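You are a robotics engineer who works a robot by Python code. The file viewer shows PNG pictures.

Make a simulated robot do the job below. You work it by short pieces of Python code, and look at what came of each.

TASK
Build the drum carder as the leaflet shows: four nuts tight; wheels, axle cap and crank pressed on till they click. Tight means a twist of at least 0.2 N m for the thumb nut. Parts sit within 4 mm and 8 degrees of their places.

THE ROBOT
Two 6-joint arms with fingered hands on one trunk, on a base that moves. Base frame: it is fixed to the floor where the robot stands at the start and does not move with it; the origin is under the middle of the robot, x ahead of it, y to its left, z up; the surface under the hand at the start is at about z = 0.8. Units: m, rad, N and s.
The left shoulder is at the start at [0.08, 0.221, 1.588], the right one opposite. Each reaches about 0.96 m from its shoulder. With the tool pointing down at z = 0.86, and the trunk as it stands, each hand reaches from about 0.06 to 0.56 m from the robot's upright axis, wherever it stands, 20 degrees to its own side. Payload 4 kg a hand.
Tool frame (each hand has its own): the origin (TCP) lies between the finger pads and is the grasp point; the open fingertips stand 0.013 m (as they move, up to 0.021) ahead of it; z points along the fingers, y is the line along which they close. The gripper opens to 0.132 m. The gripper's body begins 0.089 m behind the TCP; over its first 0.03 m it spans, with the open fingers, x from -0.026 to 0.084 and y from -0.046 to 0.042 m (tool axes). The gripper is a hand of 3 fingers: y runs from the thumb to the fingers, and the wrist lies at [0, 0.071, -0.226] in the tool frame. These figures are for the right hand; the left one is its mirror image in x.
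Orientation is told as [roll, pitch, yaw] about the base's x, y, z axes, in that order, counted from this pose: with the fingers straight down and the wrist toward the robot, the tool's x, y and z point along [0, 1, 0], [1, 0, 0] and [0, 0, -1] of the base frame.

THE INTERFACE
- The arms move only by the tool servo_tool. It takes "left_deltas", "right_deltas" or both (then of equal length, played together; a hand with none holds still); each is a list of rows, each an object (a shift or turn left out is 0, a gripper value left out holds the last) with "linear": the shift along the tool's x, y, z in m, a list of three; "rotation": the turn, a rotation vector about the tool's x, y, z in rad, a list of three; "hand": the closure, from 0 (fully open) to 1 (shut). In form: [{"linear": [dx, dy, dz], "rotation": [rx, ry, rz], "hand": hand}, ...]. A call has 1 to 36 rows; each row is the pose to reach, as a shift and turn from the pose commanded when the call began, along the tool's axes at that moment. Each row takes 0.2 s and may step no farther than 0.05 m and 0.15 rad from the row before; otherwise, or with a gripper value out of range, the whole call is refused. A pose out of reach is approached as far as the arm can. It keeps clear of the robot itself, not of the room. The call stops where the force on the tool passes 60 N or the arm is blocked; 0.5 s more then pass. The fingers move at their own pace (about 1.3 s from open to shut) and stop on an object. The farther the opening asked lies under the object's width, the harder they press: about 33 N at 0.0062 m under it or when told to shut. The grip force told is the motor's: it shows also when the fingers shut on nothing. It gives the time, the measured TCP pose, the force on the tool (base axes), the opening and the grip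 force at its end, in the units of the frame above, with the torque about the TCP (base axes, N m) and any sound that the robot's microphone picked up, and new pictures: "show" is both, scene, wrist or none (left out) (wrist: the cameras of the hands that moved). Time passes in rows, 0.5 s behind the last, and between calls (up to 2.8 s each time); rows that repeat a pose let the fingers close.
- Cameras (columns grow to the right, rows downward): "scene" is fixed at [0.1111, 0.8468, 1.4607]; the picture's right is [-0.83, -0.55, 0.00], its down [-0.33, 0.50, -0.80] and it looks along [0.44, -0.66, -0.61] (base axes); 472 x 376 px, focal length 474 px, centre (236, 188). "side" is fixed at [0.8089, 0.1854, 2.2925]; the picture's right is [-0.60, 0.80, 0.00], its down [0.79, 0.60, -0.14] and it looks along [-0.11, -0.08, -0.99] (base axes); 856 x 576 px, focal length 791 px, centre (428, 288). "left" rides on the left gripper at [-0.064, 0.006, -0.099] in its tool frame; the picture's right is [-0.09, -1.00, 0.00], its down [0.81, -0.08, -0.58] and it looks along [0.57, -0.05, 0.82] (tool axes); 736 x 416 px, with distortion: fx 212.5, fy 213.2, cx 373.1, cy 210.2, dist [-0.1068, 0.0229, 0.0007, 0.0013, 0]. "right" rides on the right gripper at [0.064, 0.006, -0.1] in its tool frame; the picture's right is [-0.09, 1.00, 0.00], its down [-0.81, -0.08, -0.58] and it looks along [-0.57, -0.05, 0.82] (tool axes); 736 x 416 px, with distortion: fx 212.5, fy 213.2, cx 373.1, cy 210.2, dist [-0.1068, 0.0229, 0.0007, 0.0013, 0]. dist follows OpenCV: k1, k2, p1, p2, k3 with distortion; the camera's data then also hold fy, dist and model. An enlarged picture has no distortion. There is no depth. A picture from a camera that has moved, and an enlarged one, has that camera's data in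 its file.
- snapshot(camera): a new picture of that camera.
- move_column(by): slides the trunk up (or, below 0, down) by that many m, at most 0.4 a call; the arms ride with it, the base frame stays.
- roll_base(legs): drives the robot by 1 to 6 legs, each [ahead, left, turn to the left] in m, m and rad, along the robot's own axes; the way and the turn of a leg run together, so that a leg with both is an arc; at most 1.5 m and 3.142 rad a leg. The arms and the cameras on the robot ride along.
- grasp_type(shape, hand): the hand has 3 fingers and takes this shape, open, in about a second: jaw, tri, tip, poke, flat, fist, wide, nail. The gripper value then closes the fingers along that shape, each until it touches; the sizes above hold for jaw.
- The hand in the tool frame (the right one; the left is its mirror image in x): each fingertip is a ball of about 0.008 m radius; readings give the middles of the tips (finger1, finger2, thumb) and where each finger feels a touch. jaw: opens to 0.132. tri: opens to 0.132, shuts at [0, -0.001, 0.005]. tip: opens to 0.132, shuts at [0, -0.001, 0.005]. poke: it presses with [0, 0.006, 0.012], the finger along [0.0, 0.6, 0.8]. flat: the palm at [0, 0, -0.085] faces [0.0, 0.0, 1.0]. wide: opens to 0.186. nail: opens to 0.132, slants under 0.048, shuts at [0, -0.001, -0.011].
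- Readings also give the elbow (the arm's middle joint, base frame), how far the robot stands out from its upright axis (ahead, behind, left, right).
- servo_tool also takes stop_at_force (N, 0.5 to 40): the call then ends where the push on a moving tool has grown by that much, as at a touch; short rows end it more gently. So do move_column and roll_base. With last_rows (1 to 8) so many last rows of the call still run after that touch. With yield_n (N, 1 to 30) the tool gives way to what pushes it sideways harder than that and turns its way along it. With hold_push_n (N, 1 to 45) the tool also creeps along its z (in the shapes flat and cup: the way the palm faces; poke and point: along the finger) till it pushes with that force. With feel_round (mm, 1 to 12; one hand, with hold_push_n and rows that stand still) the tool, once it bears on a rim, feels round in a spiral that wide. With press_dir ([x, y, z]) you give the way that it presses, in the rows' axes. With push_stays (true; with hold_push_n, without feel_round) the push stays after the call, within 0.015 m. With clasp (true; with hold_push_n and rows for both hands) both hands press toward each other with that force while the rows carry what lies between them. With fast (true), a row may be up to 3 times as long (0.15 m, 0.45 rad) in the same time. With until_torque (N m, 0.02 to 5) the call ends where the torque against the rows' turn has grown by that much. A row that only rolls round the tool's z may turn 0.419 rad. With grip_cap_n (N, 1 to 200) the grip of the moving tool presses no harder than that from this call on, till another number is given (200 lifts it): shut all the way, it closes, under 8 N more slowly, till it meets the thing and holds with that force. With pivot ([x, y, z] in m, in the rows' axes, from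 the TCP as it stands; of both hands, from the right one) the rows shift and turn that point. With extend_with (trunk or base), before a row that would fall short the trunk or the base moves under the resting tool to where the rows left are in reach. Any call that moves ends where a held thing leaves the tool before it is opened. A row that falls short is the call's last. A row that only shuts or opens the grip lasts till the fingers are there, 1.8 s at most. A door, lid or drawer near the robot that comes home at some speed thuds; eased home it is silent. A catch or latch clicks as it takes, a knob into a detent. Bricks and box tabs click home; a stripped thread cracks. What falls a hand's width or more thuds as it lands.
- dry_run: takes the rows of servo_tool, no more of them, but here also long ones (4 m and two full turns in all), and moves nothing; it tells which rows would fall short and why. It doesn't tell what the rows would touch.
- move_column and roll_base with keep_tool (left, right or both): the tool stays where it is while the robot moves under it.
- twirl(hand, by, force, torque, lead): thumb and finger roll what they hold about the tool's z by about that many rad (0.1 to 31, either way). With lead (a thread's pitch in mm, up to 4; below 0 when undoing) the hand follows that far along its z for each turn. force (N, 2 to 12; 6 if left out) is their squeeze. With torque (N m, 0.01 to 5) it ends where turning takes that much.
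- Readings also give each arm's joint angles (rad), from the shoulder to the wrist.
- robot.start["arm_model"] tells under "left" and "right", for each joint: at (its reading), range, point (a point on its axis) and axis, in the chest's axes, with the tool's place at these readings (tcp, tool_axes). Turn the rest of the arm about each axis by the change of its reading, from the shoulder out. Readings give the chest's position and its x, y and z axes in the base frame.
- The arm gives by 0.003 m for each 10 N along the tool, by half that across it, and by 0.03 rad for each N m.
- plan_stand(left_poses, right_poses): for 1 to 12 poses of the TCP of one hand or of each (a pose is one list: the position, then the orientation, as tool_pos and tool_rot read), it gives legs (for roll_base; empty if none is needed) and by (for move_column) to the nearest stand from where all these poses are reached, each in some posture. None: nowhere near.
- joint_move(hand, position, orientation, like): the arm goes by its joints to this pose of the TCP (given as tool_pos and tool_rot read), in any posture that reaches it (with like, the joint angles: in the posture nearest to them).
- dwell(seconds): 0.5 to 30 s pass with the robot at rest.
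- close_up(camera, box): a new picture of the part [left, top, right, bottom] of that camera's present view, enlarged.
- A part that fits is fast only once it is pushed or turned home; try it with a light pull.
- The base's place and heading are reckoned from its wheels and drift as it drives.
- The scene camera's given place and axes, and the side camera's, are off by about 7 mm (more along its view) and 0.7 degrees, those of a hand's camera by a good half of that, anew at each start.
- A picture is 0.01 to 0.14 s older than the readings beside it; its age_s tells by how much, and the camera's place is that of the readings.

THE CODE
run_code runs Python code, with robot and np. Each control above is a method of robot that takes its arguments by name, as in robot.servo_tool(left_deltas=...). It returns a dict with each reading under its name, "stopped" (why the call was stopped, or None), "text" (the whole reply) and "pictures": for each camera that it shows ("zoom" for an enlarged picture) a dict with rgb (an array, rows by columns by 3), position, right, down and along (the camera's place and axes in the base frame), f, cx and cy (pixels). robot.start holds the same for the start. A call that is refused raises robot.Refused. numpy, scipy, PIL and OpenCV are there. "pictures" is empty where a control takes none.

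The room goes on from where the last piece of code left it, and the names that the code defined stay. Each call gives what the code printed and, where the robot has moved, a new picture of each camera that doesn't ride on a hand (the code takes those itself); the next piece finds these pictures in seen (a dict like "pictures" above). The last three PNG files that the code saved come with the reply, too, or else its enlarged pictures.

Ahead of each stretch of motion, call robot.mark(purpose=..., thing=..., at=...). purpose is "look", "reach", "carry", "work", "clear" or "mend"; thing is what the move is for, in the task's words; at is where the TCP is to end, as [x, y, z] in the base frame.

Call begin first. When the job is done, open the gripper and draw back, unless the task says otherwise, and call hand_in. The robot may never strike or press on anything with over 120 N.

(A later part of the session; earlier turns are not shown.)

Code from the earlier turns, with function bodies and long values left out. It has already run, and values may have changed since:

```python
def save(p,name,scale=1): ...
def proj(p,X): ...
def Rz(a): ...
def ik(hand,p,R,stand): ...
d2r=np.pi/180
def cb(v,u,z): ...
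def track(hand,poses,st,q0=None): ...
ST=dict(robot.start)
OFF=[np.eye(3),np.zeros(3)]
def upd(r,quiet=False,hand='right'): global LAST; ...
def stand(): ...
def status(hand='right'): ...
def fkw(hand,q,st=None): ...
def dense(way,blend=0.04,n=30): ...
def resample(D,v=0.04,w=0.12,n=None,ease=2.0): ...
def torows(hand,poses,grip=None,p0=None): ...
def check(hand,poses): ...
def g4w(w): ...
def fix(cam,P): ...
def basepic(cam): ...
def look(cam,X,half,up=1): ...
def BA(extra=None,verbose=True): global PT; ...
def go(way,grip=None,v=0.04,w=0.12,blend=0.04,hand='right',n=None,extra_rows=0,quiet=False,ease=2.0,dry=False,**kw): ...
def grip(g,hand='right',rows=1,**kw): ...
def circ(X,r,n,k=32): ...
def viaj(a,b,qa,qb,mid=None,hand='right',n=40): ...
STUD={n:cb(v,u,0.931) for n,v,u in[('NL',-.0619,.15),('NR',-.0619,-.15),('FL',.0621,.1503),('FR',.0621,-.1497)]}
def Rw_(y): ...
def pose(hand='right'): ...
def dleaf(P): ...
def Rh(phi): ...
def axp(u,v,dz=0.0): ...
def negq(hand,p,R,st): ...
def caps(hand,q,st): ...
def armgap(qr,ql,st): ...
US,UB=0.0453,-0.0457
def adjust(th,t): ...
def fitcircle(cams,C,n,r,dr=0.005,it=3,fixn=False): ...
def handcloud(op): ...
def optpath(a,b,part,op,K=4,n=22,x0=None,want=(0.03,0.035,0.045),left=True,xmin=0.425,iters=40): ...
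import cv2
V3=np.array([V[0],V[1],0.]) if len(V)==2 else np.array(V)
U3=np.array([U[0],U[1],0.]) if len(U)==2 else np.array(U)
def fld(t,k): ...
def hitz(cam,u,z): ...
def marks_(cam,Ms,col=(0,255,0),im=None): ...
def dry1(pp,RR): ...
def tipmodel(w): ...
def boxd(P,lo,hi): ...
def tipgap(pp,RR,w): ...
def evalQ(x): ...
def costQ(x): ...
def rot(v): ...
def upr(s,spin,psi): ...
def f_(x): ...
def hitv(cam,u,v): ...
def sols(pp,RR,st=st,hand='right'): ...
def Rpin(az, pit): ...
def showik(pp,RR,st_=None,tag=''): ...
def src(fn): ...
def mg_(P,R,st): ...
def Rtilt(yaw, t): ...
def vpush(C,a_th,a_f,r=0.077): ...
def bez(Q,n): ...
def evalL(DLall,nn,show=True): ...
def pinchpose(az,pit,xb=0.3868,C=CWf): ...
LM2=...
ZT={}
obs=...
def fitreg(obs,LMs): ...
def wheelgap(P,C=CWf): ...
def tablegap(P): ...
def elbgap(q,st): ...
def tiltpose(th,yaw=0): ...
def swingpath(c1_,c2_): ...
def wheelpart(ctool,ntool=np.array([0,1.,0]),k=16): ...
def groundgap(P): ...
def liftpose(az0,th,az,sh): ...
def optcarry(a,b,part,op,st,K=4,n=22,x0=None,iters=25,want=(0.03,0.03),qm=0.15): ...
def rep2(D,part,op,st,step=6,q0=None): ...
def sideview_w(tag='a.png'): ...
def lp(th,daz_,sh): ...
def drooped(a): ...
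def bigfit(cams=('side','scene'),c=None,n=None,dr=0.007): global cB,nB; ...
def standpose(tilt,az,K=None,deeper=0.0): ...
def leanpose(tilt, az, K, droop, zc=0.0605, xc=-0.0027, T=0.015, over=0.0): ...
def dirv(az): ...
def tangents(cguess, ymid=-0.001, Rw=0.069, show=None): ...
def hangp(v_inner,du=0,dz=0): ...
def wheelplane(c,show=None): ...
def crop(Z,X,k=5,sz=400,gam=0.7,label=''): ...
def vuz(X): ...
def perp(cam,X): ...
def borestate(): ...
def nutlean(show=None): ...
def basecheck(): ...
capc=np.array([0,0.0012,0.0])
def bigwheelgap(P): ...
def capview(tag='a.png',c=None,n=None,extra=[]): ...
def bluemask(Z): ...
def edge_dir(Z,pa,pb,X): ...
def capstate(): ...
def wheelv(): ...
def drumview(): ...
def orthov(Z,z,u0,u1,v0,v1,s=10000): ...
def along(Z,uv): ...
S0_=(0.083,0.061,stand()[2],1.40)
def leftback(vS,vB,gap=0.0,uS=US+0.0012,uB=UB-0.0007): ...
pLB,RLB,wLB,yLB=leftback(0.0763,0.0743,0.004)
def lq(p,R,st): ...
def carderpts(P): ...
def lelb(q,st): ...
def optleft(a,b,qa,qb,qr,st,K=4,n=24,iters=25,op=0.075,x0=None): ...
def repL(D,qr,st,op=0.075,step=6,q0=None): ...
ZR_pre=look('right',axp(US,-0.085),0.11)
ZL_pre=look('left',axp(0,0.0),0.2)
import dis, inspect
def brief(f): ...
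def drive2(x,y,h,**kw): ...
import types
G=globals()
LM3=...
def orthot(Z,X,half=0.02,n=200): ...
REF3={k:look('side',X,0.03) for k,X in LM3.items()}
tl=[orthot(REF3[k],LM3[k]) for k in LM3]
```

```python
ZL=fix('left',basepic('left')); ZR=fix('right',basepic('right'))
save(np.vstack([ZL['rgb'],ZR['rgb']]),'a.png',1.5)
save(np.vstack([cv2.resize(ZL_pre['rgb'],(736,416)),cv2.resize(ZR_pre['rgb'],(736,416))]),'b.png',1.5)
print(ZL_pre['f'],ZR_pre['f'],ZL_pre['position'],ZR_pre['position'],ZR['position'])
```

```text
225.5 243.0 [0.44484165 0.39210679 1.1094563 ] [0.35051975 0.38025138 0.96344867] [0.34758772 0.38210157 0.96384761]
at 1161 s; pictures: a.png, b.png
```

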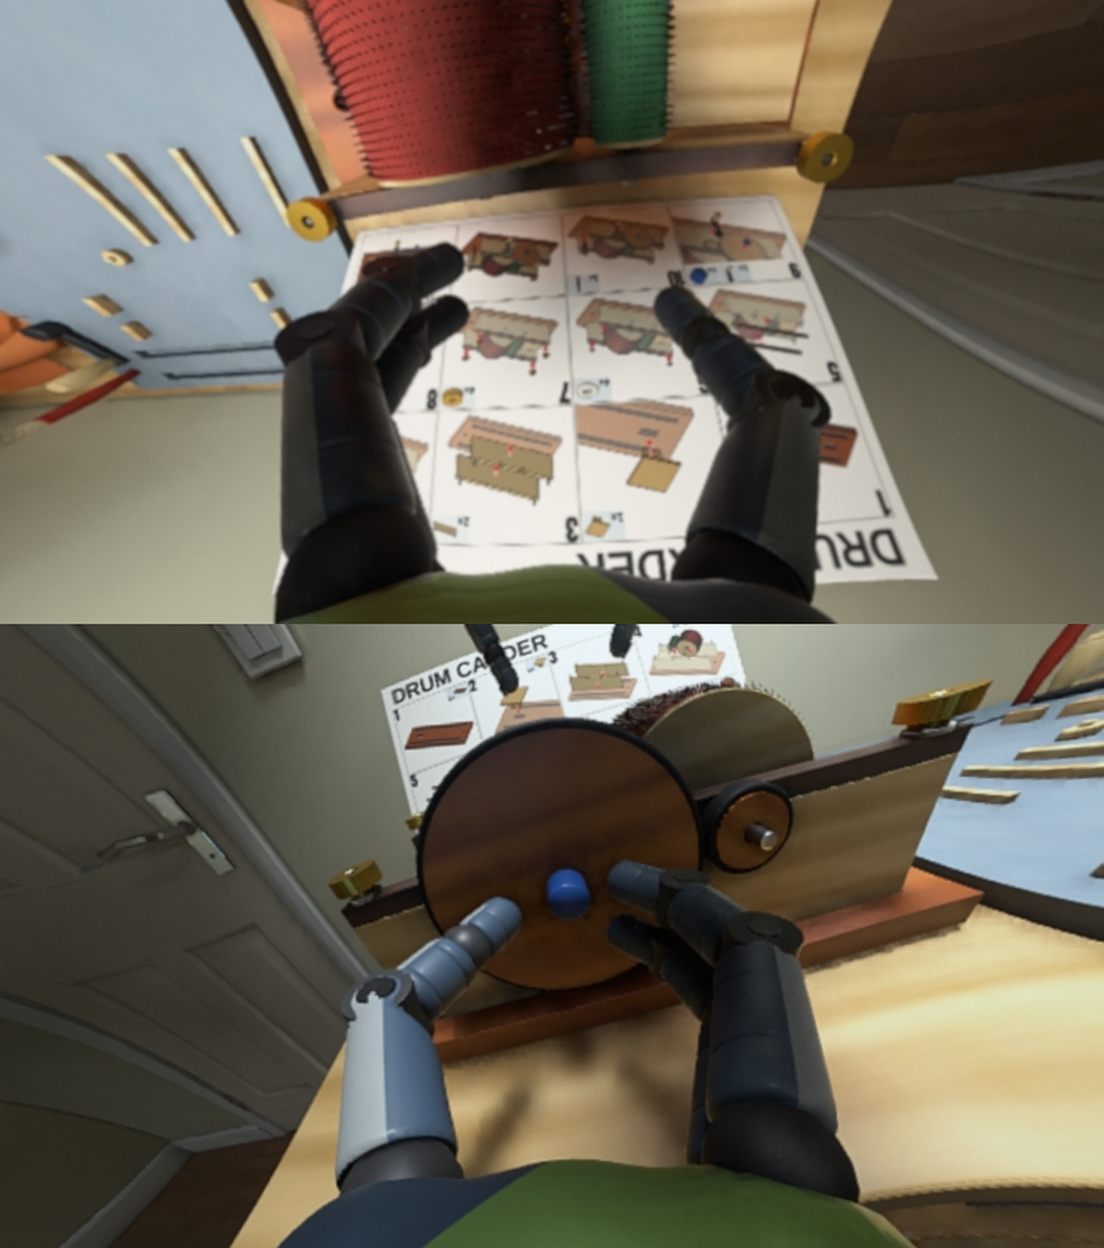

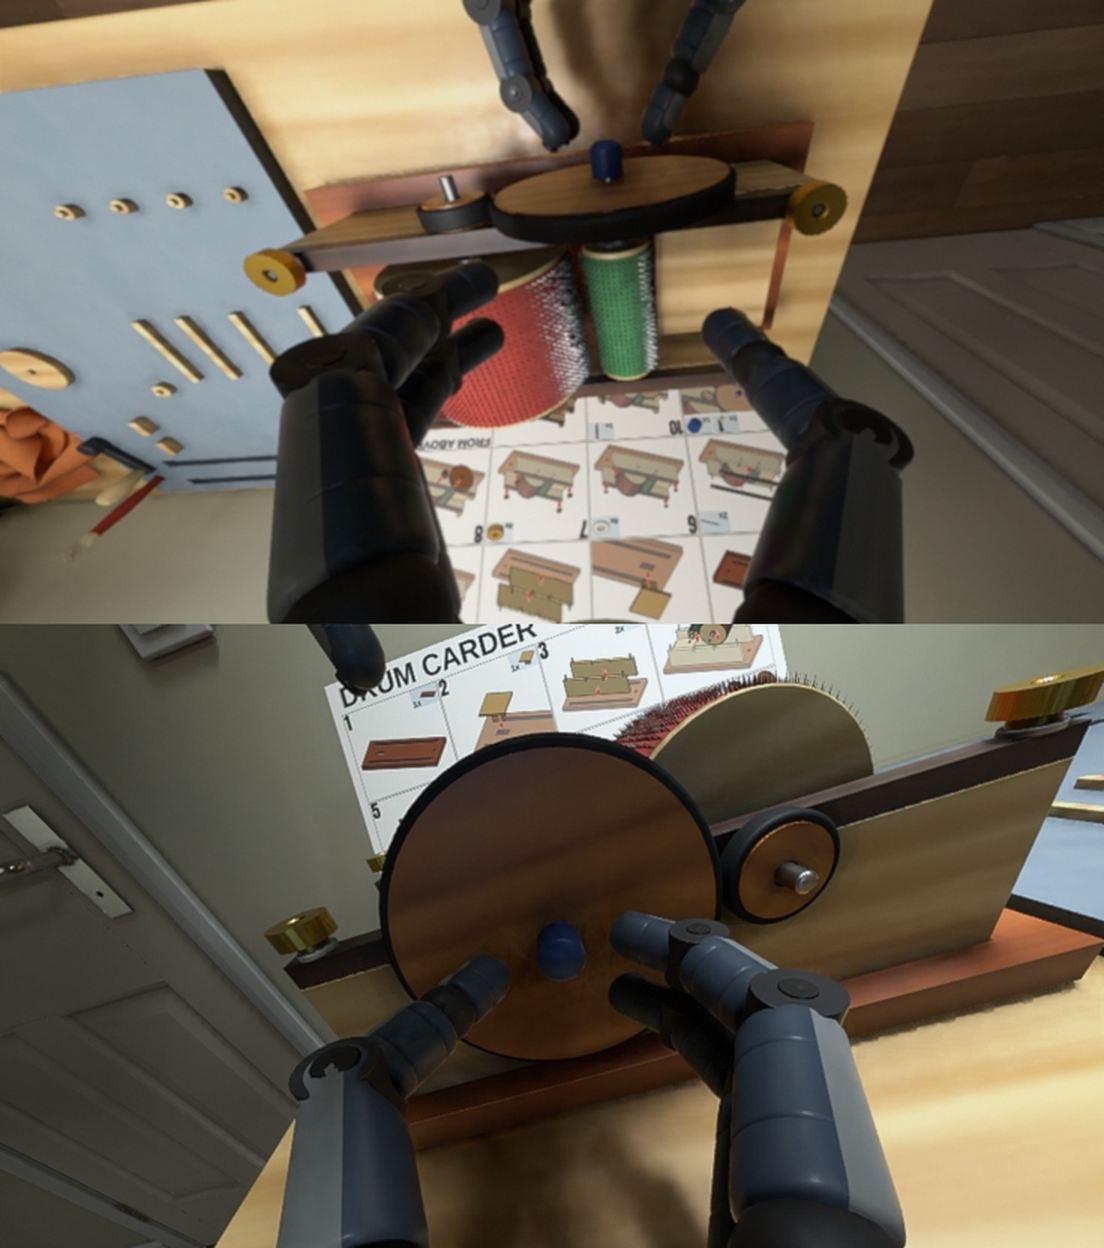

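```python
NUT={k:np.array([*STUD[k][:2],0.933]) for k in STUD}
def gridt(t,half=0.02,label=''):
    t=np.clip(255*(t/255.)**0.8,0,255).astype(np.uint8).copy(); n=t.shape[0]
    cv2.line(t,(n//2,0),(n//2,n),(0,255,255),1); cv2.line(t,(0,n//2),(n,n//2),(0,255,255),1)
    cv2.circle(t,(n//2,n//2),int(round(0.013/half*n/2)),(255,0,255),1)
    cv2.putText(t,label,(3,14),0,0.45,(255,255,0),1); return t
tl=[]
for k in ['FR','FL']:
    Z=look('left',NUT[k],0.025); tl.append(gridt(orthot(Z,NUT[k],0.02,300),label='L now '+k))
for k in ['NR','NL']:
    tl.append(gridt(orthot(ZL_pre,NUT[k],0.02,300),label='L pre '+k))
t2=[]
XUB=axp(UB,-0.0965); XCAP=axp(US,-0.104)
for X,nm in [(XUB,'UB'),(XCAP,'cap')]:
    Z=look('right',X,0.025); C=crop(Z,X,1.0,300,0.7,'R now '+nm); t2.append(marks_(C,[circ(X,0.004,V3,16)]))
    C=crop(ZR_pre,X,Z['f']/ZR_pre['f'],300,0.7,'R pre '+nm); t2.append(marks_(C,[circ(X,0.004,V3,16)]))
save(np.vstack([np.hstack(tl),np.hstack(t2)]),'a.png',1.2)
```

```text
at 1161 s; pictures: a.png
```

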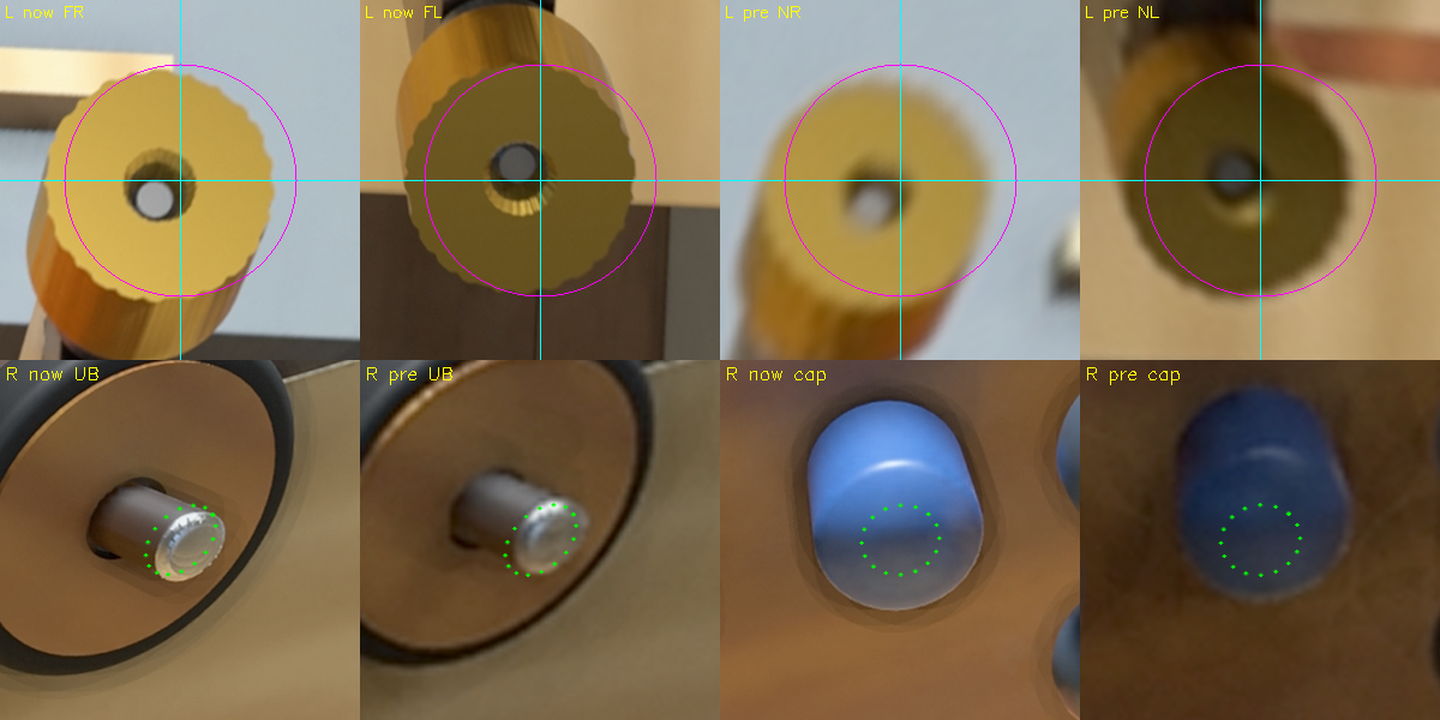

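```python
adjust(0.0,(0.0012,-0.0003))
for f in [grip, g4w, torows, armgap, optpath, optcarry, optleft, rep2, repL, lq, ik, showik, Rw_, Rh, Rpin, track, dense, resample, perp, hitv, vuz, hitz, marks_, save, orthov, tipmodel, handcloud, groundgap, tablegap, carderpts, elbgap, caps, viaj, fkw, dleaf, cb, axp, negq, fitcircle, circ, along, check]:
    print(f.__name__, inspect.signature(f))
brief(handcloud); brief(tipmodel); brief(repL); brief(dleaf); brief(carderpts)
```

```text
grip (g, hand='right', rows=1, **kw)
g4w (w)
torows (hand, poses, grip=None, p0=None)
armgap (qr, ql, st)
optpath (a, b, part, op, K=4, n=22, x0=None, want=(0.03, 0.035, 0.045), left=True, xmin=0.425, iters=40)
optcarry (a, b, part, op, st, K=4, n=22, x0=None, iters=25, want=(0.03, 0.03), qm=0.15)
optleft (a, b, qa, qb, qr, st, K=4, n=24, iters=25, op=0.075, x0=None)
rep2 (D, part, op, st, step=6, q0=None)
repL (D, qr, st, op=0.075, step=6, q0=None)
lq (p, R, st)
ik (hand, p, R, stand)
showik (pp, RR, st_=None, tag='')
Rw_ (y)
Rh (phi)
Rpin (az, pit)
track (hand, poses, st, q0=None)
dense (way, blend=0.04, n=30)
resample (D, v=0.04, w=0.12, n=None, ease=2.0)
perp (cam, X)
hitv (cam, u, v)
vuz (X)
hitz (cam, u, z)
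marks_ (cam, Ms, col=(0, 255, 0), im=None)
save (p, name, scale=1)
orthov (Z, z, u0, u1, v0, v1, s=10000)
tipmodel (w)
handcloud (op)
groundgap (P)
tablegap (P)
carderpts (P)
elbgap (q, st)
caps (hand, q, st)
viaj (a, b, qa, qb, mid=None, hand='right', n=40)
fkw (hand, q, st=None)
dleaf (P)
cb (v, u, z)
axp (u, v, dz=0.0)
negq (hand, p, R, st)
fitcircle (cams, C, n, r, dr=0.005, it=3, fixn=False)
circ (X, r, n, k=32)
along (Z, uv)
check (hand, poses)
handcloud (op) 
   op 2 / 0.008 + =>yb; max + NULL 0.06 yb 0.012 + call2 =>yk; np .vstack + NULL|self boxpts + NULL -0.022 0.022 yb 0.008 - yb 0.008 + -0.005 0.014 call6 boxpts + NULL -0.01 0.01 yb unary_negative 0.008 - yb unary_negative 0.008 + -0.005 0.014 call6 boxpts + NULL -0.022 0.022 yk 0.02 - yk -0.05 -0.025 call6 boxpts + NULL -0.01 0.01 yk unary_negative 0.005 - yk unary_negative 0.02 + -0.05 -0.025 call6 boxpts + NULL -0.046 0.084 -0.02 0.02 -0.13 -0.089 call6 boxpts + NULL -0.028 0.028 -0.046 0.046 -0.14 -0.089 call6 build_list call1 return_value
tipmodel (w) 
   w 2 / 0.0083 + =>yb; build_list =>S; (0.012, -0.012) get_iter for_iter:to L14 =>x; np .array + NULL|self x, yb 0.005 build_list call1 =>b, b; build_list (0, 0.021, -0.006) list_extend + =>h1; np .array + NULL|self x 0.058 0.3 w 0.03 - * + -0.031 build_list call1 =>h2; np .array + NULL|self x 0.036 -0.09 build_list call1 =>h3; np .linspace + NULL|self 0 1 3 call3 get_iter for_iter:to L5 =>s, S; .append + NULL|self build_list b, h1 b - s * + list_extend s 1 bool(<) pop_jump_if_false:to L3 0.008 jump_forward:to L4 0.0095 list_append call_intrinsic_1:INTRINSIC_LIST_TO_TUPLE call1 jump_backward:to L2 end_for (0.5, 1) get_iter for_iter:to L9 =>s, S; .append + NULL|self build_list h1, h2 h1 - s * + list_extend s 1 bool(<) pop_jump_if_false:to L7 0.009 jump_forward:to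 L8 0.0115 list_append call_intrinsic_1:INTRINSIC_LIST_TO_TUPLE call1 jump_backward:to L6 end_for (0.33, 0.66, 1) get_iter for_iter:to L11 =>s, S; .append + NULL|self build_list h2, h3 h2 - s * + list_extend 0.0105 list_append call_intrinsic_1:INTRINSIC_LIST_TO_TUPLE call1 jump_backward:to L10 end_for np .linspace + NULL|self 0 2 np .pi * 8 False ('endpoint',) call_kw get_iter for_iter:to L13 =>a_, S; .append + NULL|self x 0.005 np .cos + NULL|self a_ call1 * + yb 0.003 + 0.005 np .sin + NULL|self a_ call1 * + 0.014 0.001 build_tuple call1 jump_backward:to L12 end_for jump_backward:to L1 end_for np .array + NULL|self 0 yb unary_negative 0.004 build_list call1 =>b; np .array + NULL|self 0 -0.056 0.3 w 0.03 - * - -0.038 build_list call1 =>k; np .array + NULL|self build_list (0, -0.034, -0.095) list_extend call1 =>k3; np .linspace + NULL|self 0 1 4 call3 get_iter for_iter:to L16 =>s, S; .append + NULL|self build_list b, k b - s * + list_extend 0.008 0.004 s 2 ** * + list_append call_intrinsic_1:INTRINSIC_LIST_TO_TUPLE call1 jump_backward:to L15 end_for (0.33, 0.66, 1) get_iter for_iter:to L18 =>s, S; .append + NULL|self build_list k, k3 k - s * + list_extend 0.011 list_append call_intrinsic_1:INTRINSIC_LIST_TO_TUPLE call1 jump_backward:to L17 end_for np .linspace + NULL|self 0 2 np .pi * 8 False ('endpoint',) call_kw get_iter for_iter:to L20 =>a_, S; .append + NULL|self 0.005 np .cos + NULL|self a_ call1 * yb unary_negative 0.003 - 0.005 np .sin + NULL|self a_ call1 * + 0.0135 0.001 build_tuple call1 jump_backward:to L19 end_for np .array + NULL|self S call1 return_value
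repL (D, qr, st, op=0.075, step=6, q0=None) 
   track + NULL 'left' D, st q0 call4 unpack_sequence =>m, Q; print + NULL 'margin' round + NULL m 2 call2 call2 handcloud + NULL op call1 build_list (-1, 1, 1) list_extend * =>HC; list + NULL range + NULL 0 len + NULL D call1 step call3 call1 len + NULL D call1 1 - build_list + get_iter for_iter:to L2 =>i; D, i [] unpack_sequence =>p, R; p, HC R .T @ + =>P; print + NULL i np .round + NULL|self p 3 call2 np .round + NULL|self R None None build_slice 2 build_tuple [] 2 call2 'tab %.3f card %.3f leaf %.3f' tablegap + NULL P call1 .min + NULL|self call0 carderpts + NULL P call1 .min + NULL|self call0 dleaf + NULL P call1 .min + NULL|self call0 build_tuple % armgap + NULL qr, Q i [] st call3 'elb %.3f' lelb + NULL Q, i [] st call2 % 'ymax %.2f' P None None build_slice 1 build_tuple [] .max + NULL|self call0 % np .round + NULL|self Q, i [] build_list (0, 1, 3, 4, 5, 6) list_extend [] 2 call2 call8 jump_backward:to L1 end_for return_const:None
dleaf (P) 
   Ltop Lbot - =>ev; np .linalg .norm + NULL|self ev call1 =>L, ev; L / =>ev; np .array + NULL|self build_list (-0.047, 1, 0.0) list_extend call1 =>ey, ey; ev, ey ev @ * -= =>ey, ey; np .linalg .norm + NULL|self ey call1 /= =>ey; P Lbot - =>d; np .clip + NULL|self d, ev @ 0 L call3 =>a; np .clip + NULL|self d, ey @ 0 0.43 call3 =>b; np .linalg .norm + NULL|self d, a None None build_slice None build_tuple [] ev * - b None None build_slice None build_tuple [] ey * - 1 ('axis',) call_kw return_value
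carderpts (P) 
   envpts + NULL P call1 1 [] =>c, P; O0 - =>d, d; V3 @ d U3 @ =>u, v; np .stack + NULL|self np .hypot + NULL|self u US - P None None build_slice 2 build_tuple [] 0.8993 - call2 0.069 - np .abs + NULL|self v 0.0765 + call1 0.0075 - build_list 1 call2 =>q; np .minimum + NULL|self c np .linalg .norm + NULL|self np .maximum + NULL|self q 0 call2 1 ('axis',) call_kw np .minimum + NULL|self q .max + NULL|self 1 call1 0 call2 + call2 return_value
at 1161 s; pictures: none, as the robot has not moved
```

```python
pL,RL=pose('left'); print(pL, pLB)
st=stand(); qr=np.array(ST['right_joint angles'])
mid=(pLB+V3*0.006+np.array([0,0,0.055]),RLB)
DLd=dense([(pL,RL),mid,(pLB+V3*0.001,RLB)],0.03)
repL(DLd,qr,st,op=0.075,step=4,q0=np.array(ST['left_joint angles']))
TM=tipmodel(0.075); TM=TM*np.array([-1,1,1,1])
for p_,R_ in [DLd[len(DLd)//2],DLd[-1]]:
    P=p_+TM[:,:3]@R_.T
    print('tips gap carder',(carderpts(P)-TM[:,3]).min().round(4),'leaf',(dleaf(P)-TM[:,3]).min().round(4))
for b in ST['left_fingertips']: print(vuz(pLB+RLB@np.array(b)).round(4))
```

```text
[0.66250925 0.36185949 1.00743936] [0.66504984 0.3625184  0.9038    ]
margin 0.13
0 [0.663 0.362 1.007] [ 0. -0. -1.] tab 0.193 card 0.028 leaf 0.099 (0.072, 'cam', 'elbow') elb 0.293 ymax 0.43 [-0.37  0.62  1.39 -0.72 -1.84 -1.95]
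4 [0.663 0.362 1.004] [ 0. -0. -1.] tab 0.190 card 0.025 leaf 0.098 (0.072, 'cam', 'elbow') elb 0.293 ymax 0.43 [-0.37  0.62  1.38 -0.73 -1.84 -1.93]
8 [0.664 0.362 1.001] [ 0. -0. -1.] tab 0.187 card 0.022 leaf 0.097 (0.073, 'cam', 'elbow') elb 0.294 ymax 0.43 [-0.37  0.63  1.36 -0.73 -1.84 -1.9 ]
12 [0.664 0.362 0.997] [ 0. -0. -1.] tab 0.183 card 0.019 leaf 0.094 (0.073, 'cam', 'elbow') elb 0.295 ymax 0.43 [-0.37  0.63  1.35 -0.73 -1.85 -1.88]
16 [0.665 0.362 0.994] [ 0. -0. -1.] tab 0.180 card 0.017 leaf 0.091 (0.074, 'cam', 'elbow') elb 0.296 ymax 0.43 [-0.37  0.63  1.33 -0.73 -1.85 -1.86]
20 [0.665 0.362 0.991] [ 0. -0. -1.] tab 0.177 card 0.016 leaf 0.088 (0.075, 'cam', 'elbow') elb 0.297 ymax 0.43 [-0.37  0.64  1.31 -0.73 -1.85 -1.83]
24 [0.666 0.362 0.987] [ 0. -0. -1.] tab 0.173 card 0.015 leaf 0.085 (0.075, 'cam', 'elbow') elb 0.297 ymax 0.43 [-0.37  0.64  1.3  -0.73 -1.86 -1.81]
28 [0.667 0.362 0.984] [ 0. -0. -1.] tab 0.170 card 0.016 leaf 0.083 (0.076, 'cam', 'elbow') elb 0.298 ymax 0.43 [-0.37  0.64  1.28 -0.74 -1.86 -1.78]
32 [0.668 0.363 0.978] [ 0. -0. -1.] tab 0.164 card 0.018 leaf 0.077 (0.077, 'cam', 'elbow') elb 0.300 ymax 0.43 [-0.37  0.65  1.25 -0.74 -1.87 -1.74]
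36 [0.668 0.363 0.971] [ 0. -0. -1.] tab 0.157 card 0.020 leaf 0.072 (0.078, 'cam', 'elbow') elb 0.302 ymax 0.43 [-0.37  0.66  1.22 -0.73 -1.87 -1.7 ]
40 [0.669 0.363 0.964] [ 0. -0. -1.] tab 0.150 card 0.016 leaf 0.066 (0.079, 'cam', 'elbow') elb 0.303 ymax 0.43 [-0.37  0.66  1.19 -0.73 -1.87 -1.66]
44 [0.669 0.363 0.957] [ 0. -0. -1.] tab 0.143 card 0.009 leaf 0.061 (0.08, 'cam', 'elbow') elb 0.303 ymax 0.43 [-0.37  0.66  1.17 -0.73 -1.87 -1.63]
48 [0.669 0.363 0.95 ] [ 0. -0. -1.] tab 0.136 card 0.004 leaf 0.057 (0.08, 'cam', 'elbow') elb 0.304 ymax 0.43 [-0.37  0.66  1.15 -0.72 -1.87 -1.6 ]
52 [0.669 0.363 0.943] [ 0. -0. -1.] tab 0.129 card 0.003 leaf 0.053 (0.079, 'cam', 'elbow') elb 0.304 ymax 0.43 [-0.37  0.66  1.13 -0.72 -1.86 -1.58]
56 [0.669 0.363 0.935] [ 0. -0. -1.] tab 0.121 card 0.003 leaf 0.049 (0.079, 'cam', 'elbow') elb 0.303 ymax 0.43 [-0.37  0.66  1.11 -0.72 -1.85 -1.56]
60 [0.668 0.363 0.929] [ 0.  0. -1.] tab 0.115 card 0.003 leaf 0.047 (0.078, 'cam', 'elbow') elb 0.302 ymax 0.43 [-0.37  0.66  1.1  -0.71 -1.84 -1.55]
64 [0.668 0.363 0.926] [ 0.  0. -1.] tab 0.112 card 0.002 leaf 0.045 (0.078, 'cam', 'elbow') elb 0.302 ymax 0.43 [-0.37  0.66  1.09 -0.71 -1.83 -1.54]
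68 [0.668 0.363 0.922] [ 0.  0. -1.] tab 0.108 card 0.002 leaf 0.044 (0.077, 'cam', 'elbow') elb 0.301 ymax 0.43 [-0.37  0.65  1.08 -0.71 -1.82 -1.54]
72 [0.667 0.363 0.918] [ 0.  0. -1.] tab 0.104 card 0.002 leaf 0.042 (0.077, 'cam', 'elbow') elb 0.301 ymax 0.43 [-0.37  0.65  1.08 -0.71 -1.81 -1.53]
76 [0.667 0.363 0.914] [ 0.  0. -1.] tab 0.100 card 0.001 leaf 0.040 (0.077, 'cam', 'elbow') elb 0.300 ymax 0.43 [-0.37  0.65  1.07 -0.71 -1.81 -1.52]
80 [0.667 0.363 0.91 ] [ 0.  0. -1.] tab 0.096 card 0.001 leaf 0.039 (0.076, 'cam', 'elbow') elb 0.300 ymax 0.43 [-0.37  0.65  1.06 -0.71 -1.8  -1.52]
84 [0.666 0.363 0.907] [ 0.  0. -1.] tab 0.093 card 0.001 leaf 0.037 (0.076, 'cam', 'elbow') elb 0.299 ymax 0.43 [-0.37  0.65  1.05 -0.7  -1.79 -1.51]
87 [0.666 0.363 0.904] [ 0.  0. -1.] tab 0.090 card 0.000 leaf 0.036 (0.076, 'cam', 'elbow') elb 0.299 ymax 0.43 [-0.37  0.65  1.04 -0.7  -1.79 -1.51]
tips gap carder 0.0112 leaf 0.0651
tips gap carder 0.0013 leaf 0.0397
[ 0.0871 -0.0461  0.899 ]
[ 0.1105 -0.0425  0.8988]
[0.0887 0.0468 0.8997]
at 1161 s; pictures: none, as the robot has not moved
```

```python
pB1,RB1,wB1,yB1=leftback(0.0763,0.0783,0.008); print(pB1,wB1,yB1)
mid=(pB1+V3*0.004+np.array([0,0,0.06]),RB1)
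DLd=dense([(pL,RL),mid,(pB1,RB1)],0.03)
repL(DLd,qr,st,op=0.075,step=14,q0=np.array(ST['left_joint angles']))
robot.mark(purpose='reach',thing='far end of the small drum axle',at=[float(x) for x in pB1])
go([mid,(pB1,RB1)],v=0.022,w=0.08,blend=0.03,hand='left',stop_at_force=6)
pL,RL=pose('left')
for b in ST['left_fingertips']: print(vuz(pL+RL@np.array(b)).round(4))
```

```text
[0.6709995  0.36320626 0.9038    ] 0.07494342081776645 -77.22402663651829
margin 0.12
0 [0.663 0.362 1.007] [ 0. -0. -1.] tab 0.193 card 0.028 leaf 0.099 (0.072, 'cam', 'elbow') elb 0.293 ymax 0.43 [-0.37  0.62  1.39 -0.72 -1.84 -1.95]
14 [0.666 0.362 0.997] [ 0. -0. -1.] tab 0.183 card 0.020 leaf 0.092 (0.075, 'cam', 'elbow') elb 0.297 ymax 0.43 [-0.37  0.64  1.33 -0.73 -1.85 -1.86]
28 [0.669 0.363 0.986] [ 0. -0. -1.] tab 0.172 card 0.019 leaf 0.081 (0.078, 'cam', 'elbow') elb 0.301 ymax 0.43 [-0.37  0.66  1.27 -0.74 -1.87 -1.77]
42 [0.673 0.363 0.964] [ 0. -0. -1.] tab 0.150 card 0.018 leaf 0.061 (0.084, 'cam', 'elbow') elb 0.308 ymax 0.43 [-0.37  0.68  1.15 -0.73 -1.89 -1.61]
56 [0.673 0.363 0.938] [ 0. -0. -1.] tab 0.124 card 0.008 leaf 0.045 (0.084, 'cam', 'elbow') elb 0.310 ymax 0.43 [-0.37  0.69  1.07 -0.71 -1.86 -1.52]
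70 [0.672 0.363 0.921] [ 0.  0. -1.] tab 0.107 card 0.007 leaf 0.038 (0.083, 'cam', 'elbow') elb 0.308 ymax 0.43 [-0.37  0.68  1.04 -0.7  -1.83 -1.49]
84 [0.671 0.363 0.907] [ 0.  0. -1.] tab 0.093 card 0.004 leaf 0.031 (0.082, 'cam', 'elbow') elb 0.307 ymax 0.43 [-0.37  0.68  1.   -0.7  -1.8  -1.46]
87 [0.671 0.363 0.904] [ 0.  0. -1.] tab 0.090 card 0.004 leaf 0.030 (0.082, 'cam', 'elbow') elb 0.306 ymax 0.43 [-0.37  0.67  0.99 -0.7  -1.8  -1.46]
  IK: lim margin 0.12, maxstep 0.09, end q [-0.37  0.67  0.    0.99 -0.7  -1.8  -1.46] min|q6| 1.80
t 1165.9 stopped None | pos [0.6714 0.3629 0.9036] rpy [ 1.800e-01 -4.000e-02 -7.707e+01] F [-0.1, 0.6, -0.5] T [-0.01, 0.01, 0.0] w 0.0736 gf 0.1 q [-0.361, 0.67, 0.0, 1.018, -0.7, -1.801, -1.468]
   > left joints allow a turn about the tool's z of: [1.571, -0.524]
[ 0.0956 -0.0465  0.8988]
[ 0.1188 -0.0418  0.8987]
[0.0929 0.0464 0.8995]
at 1166 s; pictures: scene, side
```

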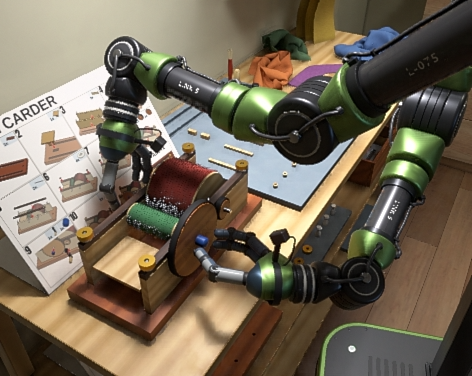

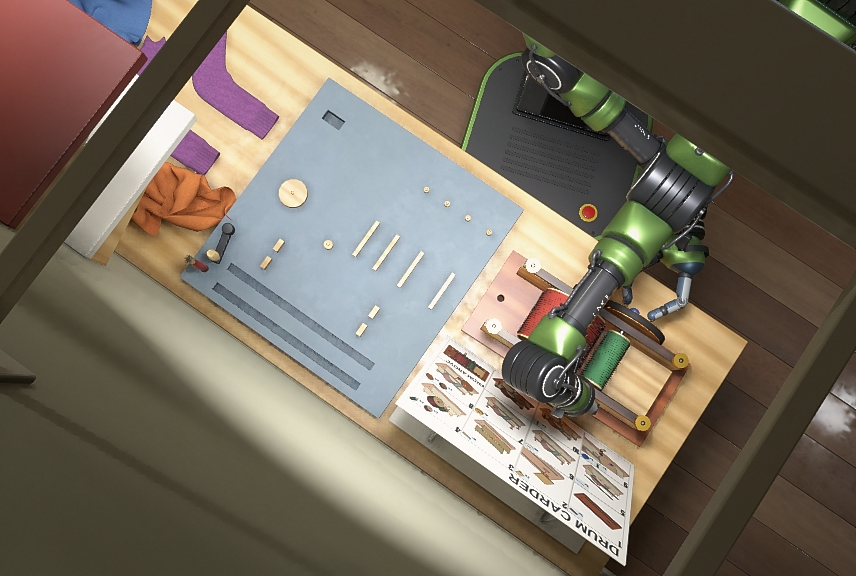

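```python
XT=pL+RL@np.array(ST['left_fingertips'][2]); XE=axp(0.0465,0.0763)
Z1=look('left',XE+V3*0.005,0.04); Z2=look('scene',XE+V3*0.005,0.04); Z3=look('side',XE,0.05)
ms=[circ(XE,0.004,V3,16),circ(XT,0.008,np.array([0,0,1.]),24)]
t=[]
for Z in (Z1,Z2,Z3):
    k=500/Z['rgb'].shape[0]
    C=crop(Z,XE+V3*0.005,k,500,0.6); t.append(marks_(C,ms))
save(np.hstack(t),'a.png',1)
save(fix('left',basepic('left'))['rgb'],'b.png',1.6)
```

```text
at 1166 s; pictures: a.png, b.png
```

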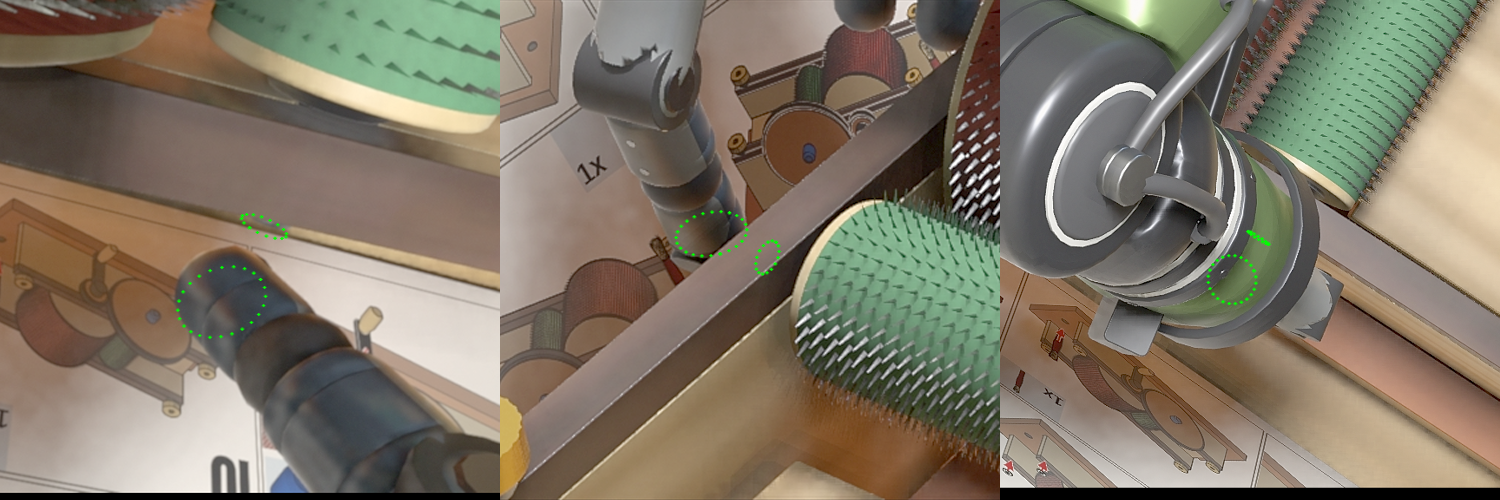

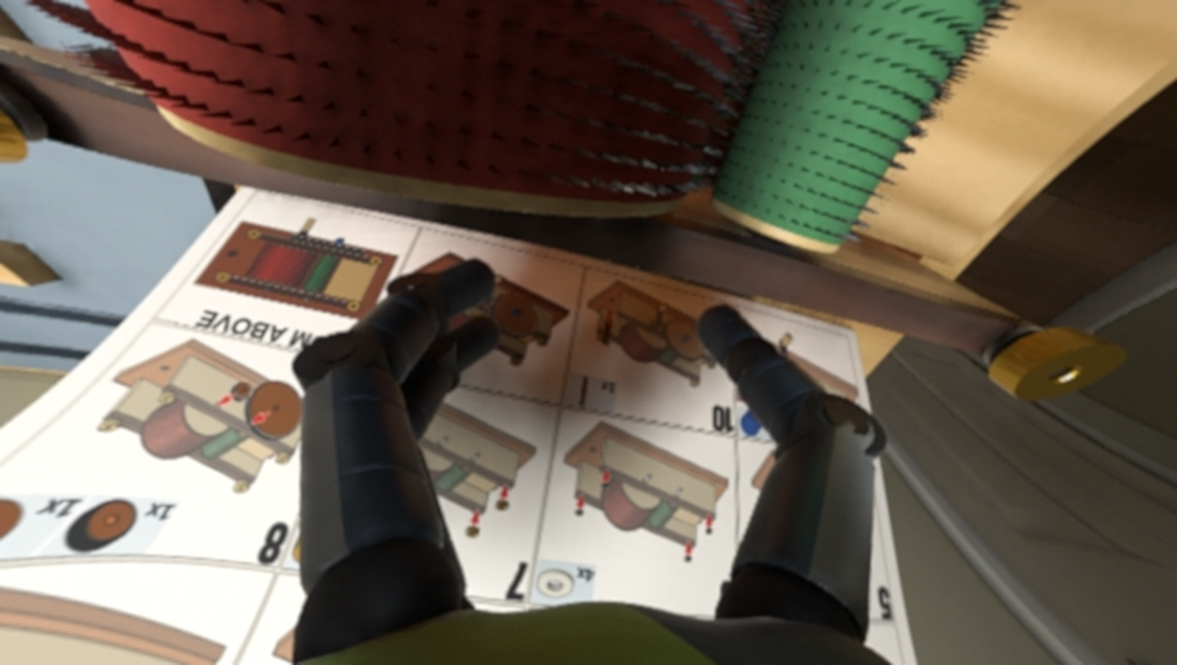

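```python
def lstate():
    p,R=pose('left'); F=np.array(ST['left_force']); T=np.array(ST['left_torque'])
    Fw=OFF[0]@F; Tw=OFF[0]@T
    tips=[p+R@np.array(b) for b in ST['left_fingertips']]
    print('  L thumb',vuz(tips[2]).round(4),'finger',vuz(tips[0]).round(4),'F(v,u,z)',np.round([Fw@V3,Fw@U3,Fw[2]],1),'T(v,u,z)',np.round([Tw@V3,Tw@U3,Tw[2]],2),fld(LAST['text'],'left_touch') if 'left_touch' in LAST['text'] else '')
def rstate():
    p,R=pose('right'); Fw=OFF[0]@np.array(ST['right_force']); Tw=OFF[0]@np.array(ST['right_torque'])
    print('  R tcp',vuz(p).round(4),'F(v,u,z)',np.round([Fw@V3,Fw@U3,Fw[2]],1),'T',np.round([Tw@V3,Tw@U3,Tw[2]],2),'w',ST['right_grip_width'],fld(LAST['text'],'right_touch') if 'right_touch' in LAST['text'] else '')
XD=axp(US,-0.05,0.0); 
ZD0=look('side',axp(US,-0.06),0.05); ZC0=look('scene',axp(US,-0.095),0.03)
robot.mark(purpose='work',thing='far end of the small drum axle',at=[float(x) for x in pB1-V3*0.0105])
rows=torows('left',[(pL-V3*s,RL) for s in np.r_[0.003,0.0055,0.007,np.arange(0.0078,0.0125,0.0007)]])
upd(robot.servo_tool(left_deltas=rows,stop_at_force=2.5),hand='left'); lstate(); rstate()
```

```text
t 1168.0 stopped None | pos [0.6611 0.3614 0.905 ] rpy [ 1.800e-01 -3.000e-02 -7.729e+01] F [1.1, 0.2, -0.4] T [-0.02, -0.06, -0.06] w 0.0736 gf 0.0 q [-0.363, 0.634, 0.0, 1.082, -0.705, -1.822, -1.485]
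   > left_touch: [-, -, [-0.008, -0.048, 0.0016]]
   > left joints allow a turn about the tool's z of: [1.571, -0.349]
  L thumb [0.0827 0.0457 0.9009] finger [ 0.085  -0.0472  0.9002] F(v,u,z) [ 1.1  0.1 -0.4] T(v,u,z) [-0.02 -0.06 -0.06] [-, -, [-0.008, -0.048, 0.0016]]
  R tcp [-0.1156  0.0479  0.8996] F(v,u,z) [0.  0.5 0.3] T [-0.01  0.02  0.02] w 0.0333
at 1168 s; pictures: scene, side, 2734_zoom.png, 2735_zoom.png
```

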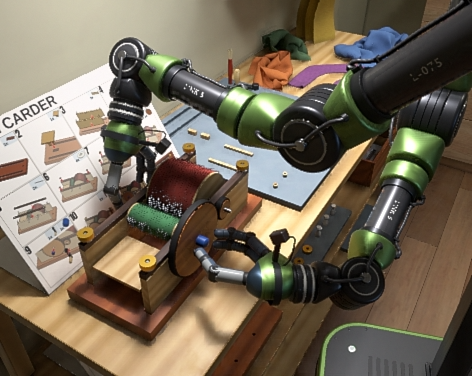

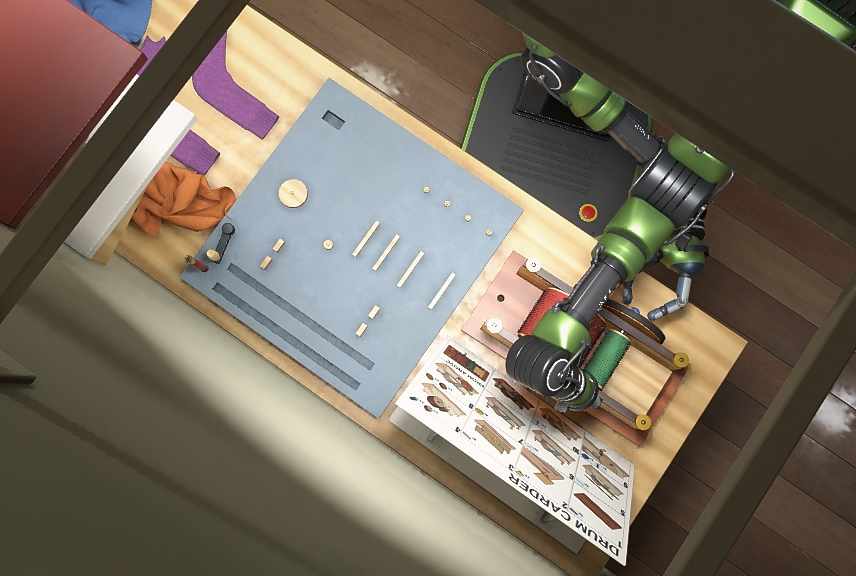

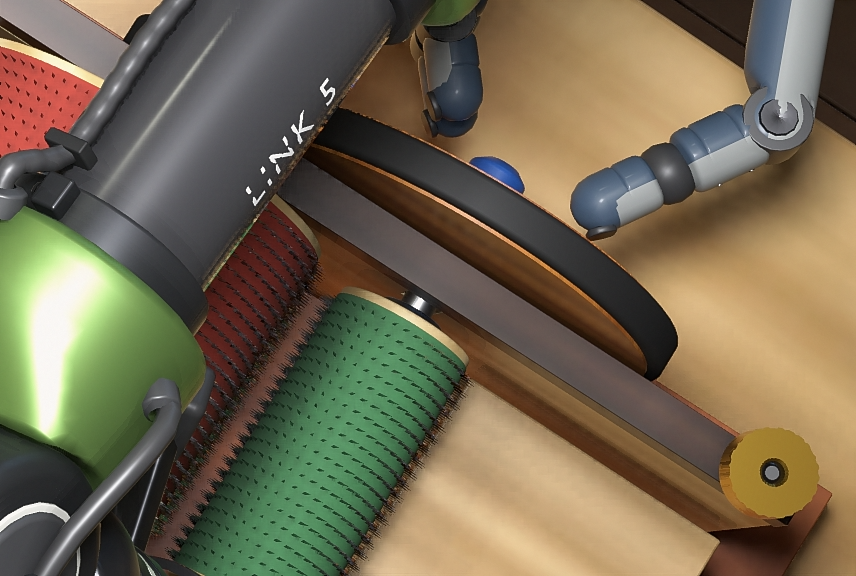

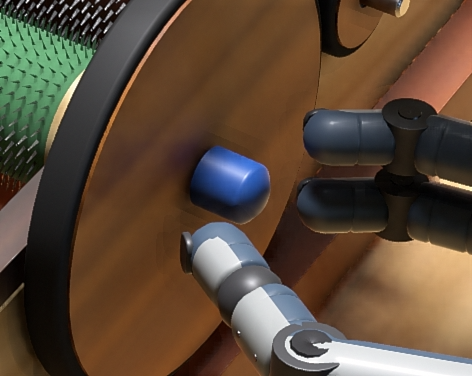

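```python
ZD1=look('side',axp(US,-0.06),0.05); ZC1=look('scene',axp(US,-0.095),0.03)
def shiftv(Za,Zb,X,half=22):
    # image shift of patch round X, expressed along V3 in mm
    u=proj(Za,X); x0,y0=int(u[0]),int(u[1])
    A=cv2.cvtColor(Za['rgb'],cv2.COLOR_RGB2GRAY).astype(np.float32); B=cv2.cvtColor(Zb['rgb'],cv2.COLOR_RGB2GRAY).astype(np.float32)
    T=A[y0-half:y0+half,x0-half:x0+half]
    d=(proj(Za,X+V3*0.001)-u)
    best=[]
    for s in np.arange(-6,6.01,0.1):
        M=np.float32([[1,0,x0-half+s*d[0]],[0,1,y0-half+s*d[1]]])
        P=cv2.warpAffine(B,M,(2*half,2*half),flags=cv2.INTER_LINEAR|cv2.WARP_INVERSE_MAP)
        best.append((np.corrcoef(P.ravel(),T.ravel())[0,1],s))
    c,s=max(best); return round(s,1),round(c,2)
XS={'drum end':axp(US,-0.049,0.024),'wheel rim':axp(US+0.03,-0.082,0.062),'nutNL':NUT['NL']+V3*0.012}
def shifts(ZDa,ZDb,ZCa,ZCb):
    o={k:shiftv(ZDa,ZDb,X) for k,X in XS.items()}
    o['cap']=shiftv(ZCa,ZCb,axp(US,-0.0985),30); o['wheel(scene)']=shiftv(ZCa,ZCb,axp(US+0.066,-0.082,0.02),14)
    print(o)
shifts(ZD0,ZD1,ZC0,ZC1)
save(np.hstack([marks_(ZD1,[list(XS.values())]),cv2.resize(ZC1['rgb'],(723,576))]),'a.png',1)
```

```text
{'drum end': (np.float64(-1.2), np.float64(0.99)), 'wheel rim': (np.float64(-1.1), np.float64(0.93)), 'nutNL': (np.float64(-0.9), np.float64(0.95)), 'cap': (np.float64(-1.0), np.float64(0.99)), 'wheel(scene)': (np.float64(-1.0), np.float64(0.9))}
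at 1168 s; pictures: a.png
```

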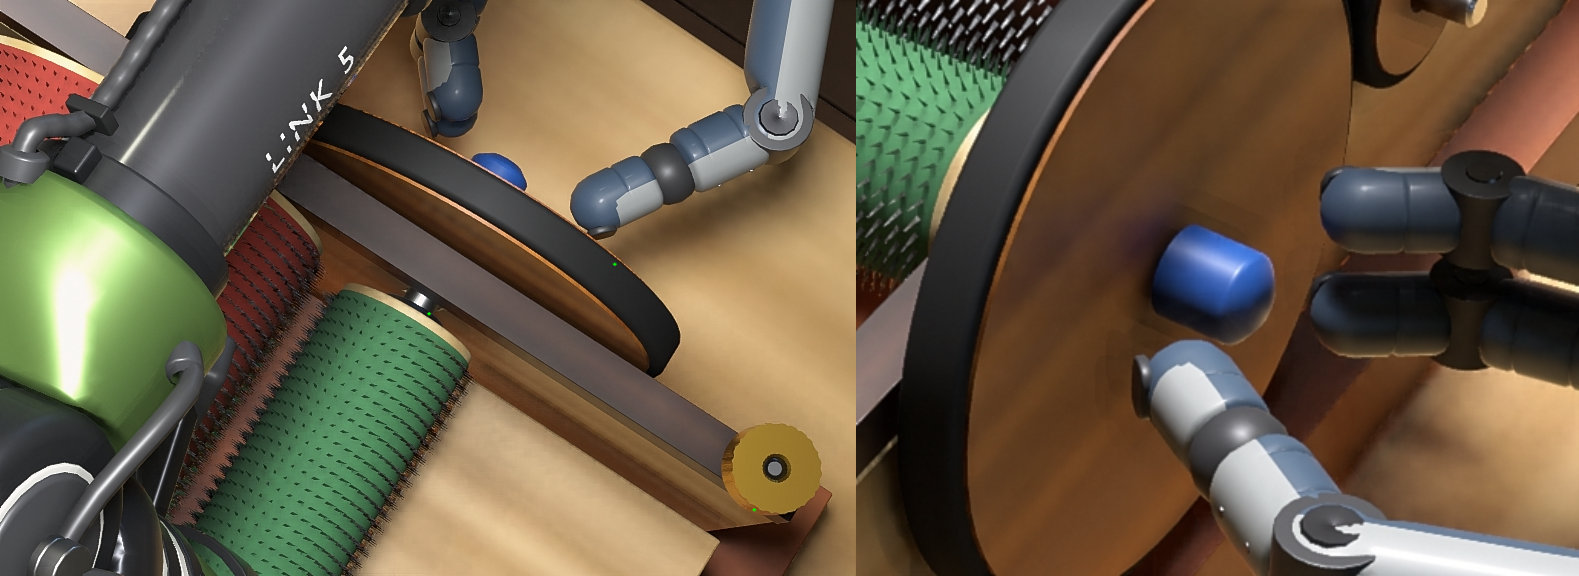

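```python
print(vuz(np.array([0.469,0.397,0.900])))
pR,RR=pose('right'); print(vuz(pR), RR[:,2]@V3, RR[:,2]@U3, RR[2,2])
Zc=look('right',axp(US,-0.1),0.025)
RW=Rh(10); print(RW.round(3))
RW=Rz(-1.0*d2r)@RW
tips=np.array(ST['right_fingertips']); print(tips)
pW=axp(0.0465,-0.1015,0.0004)
showik(pW,RW)
for b in tips: print(vuz(pW+RW@(b+np.array([0,0,0.0095]))).round(4))
capc=axp(0.0465,-0.1)
save(marks_(crop(Zc,capc,1,416,0.7),[circ(axp(0.0465,-0.0845),0.00875,V3,24),circ(axp(0.0465,-0.0995),0.00875,V3,24)]),'a.png',1.5)
```

```text
[-0.0997554   0.04878585  0.9       ]
[-0.11555751  0.04789615  0.89955407] 0.99609519850233 -0.08765836406532818 -0.010505557100653106
Traceback (most recent call last):
  File "code443", line 5, in <module>
    RW=Rh(10); print(RW.round(3))
  File "code240", line 3, in Rh
    z=np.array(v_,float); x=UP.copy(); return np.stack([x,np.cross(z,x),z],1)@Rz(phi*d2r)
                                                          ~~~~~~~~^^^^^
ValueError: At least one array has zero dimension
at 1168 s; pictures: 2742_zoom.png
```

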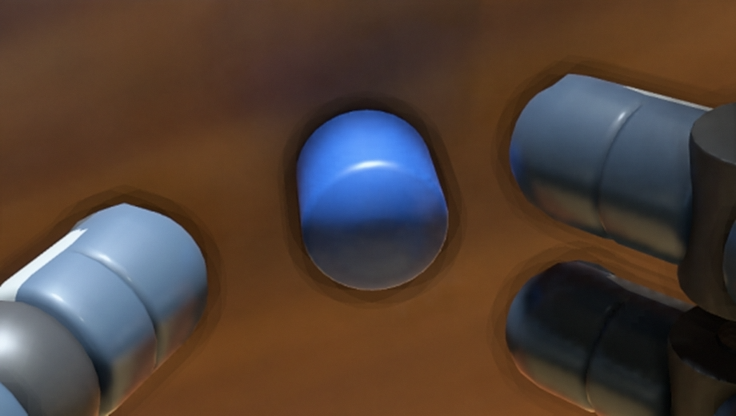

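```python
def Rh(phi):
    z=np.array(V3,float); x=np.array([0,0,1.]); return np.stack([x,np.cross(z,x),z],1)@Rz(phi*d2r)
print(Rh(10).round(3)); print(RR.round(3))
RW=Rz(-0.7*d2r)@Rh(10)
tips=np.array(ST['right_fingertips']); print(tips)
pW=axp(0.047,-0.1025,0.0004)
showik(pW,RW)
for b in tips: print(vuz(pW+RW@(b+np.array([0,0,0.0095]))).round(4))
capc=axp(0.0465,-0.1)
save(marks_(crop(Zc,capc,1,416,0.7),[circ(axp(0.0465,-0.0845),0.00875,V3,24),circ(axp(0.0465,-0.0995),0.00875,V3,24)]),'a.png',1.5)
print(vuz(axp(0.0465,-0.1,0.001)))
```

```text
[[ 0.012  0.071  0.997]
 [-0.173 -0.982  0.072]
 [ 0.985 -0.174  0.   ]]
[[ 0.008 -0.017  1.   ]
 [-0.176 -0.984 -0.016]
 [ 0.984 -0.176 -0.011]]
[[ 0.0124  0.026   0.0064]
 [-0.0111  0.0254  0.005 ]
 [ 0.     -0.0253  0.0051]]
 [([-1.18, 0.22, 0.99, -2.03, -0.91, -2.44], 0.56)]
[-0.0869  0.019   0.9074]
[-0.0883  0.0237  0.8844]
[-0.0876  0.0717  0.9041]
[-0.1     0.0465  0.9003]
at 1168 s; pictures: a.png
```

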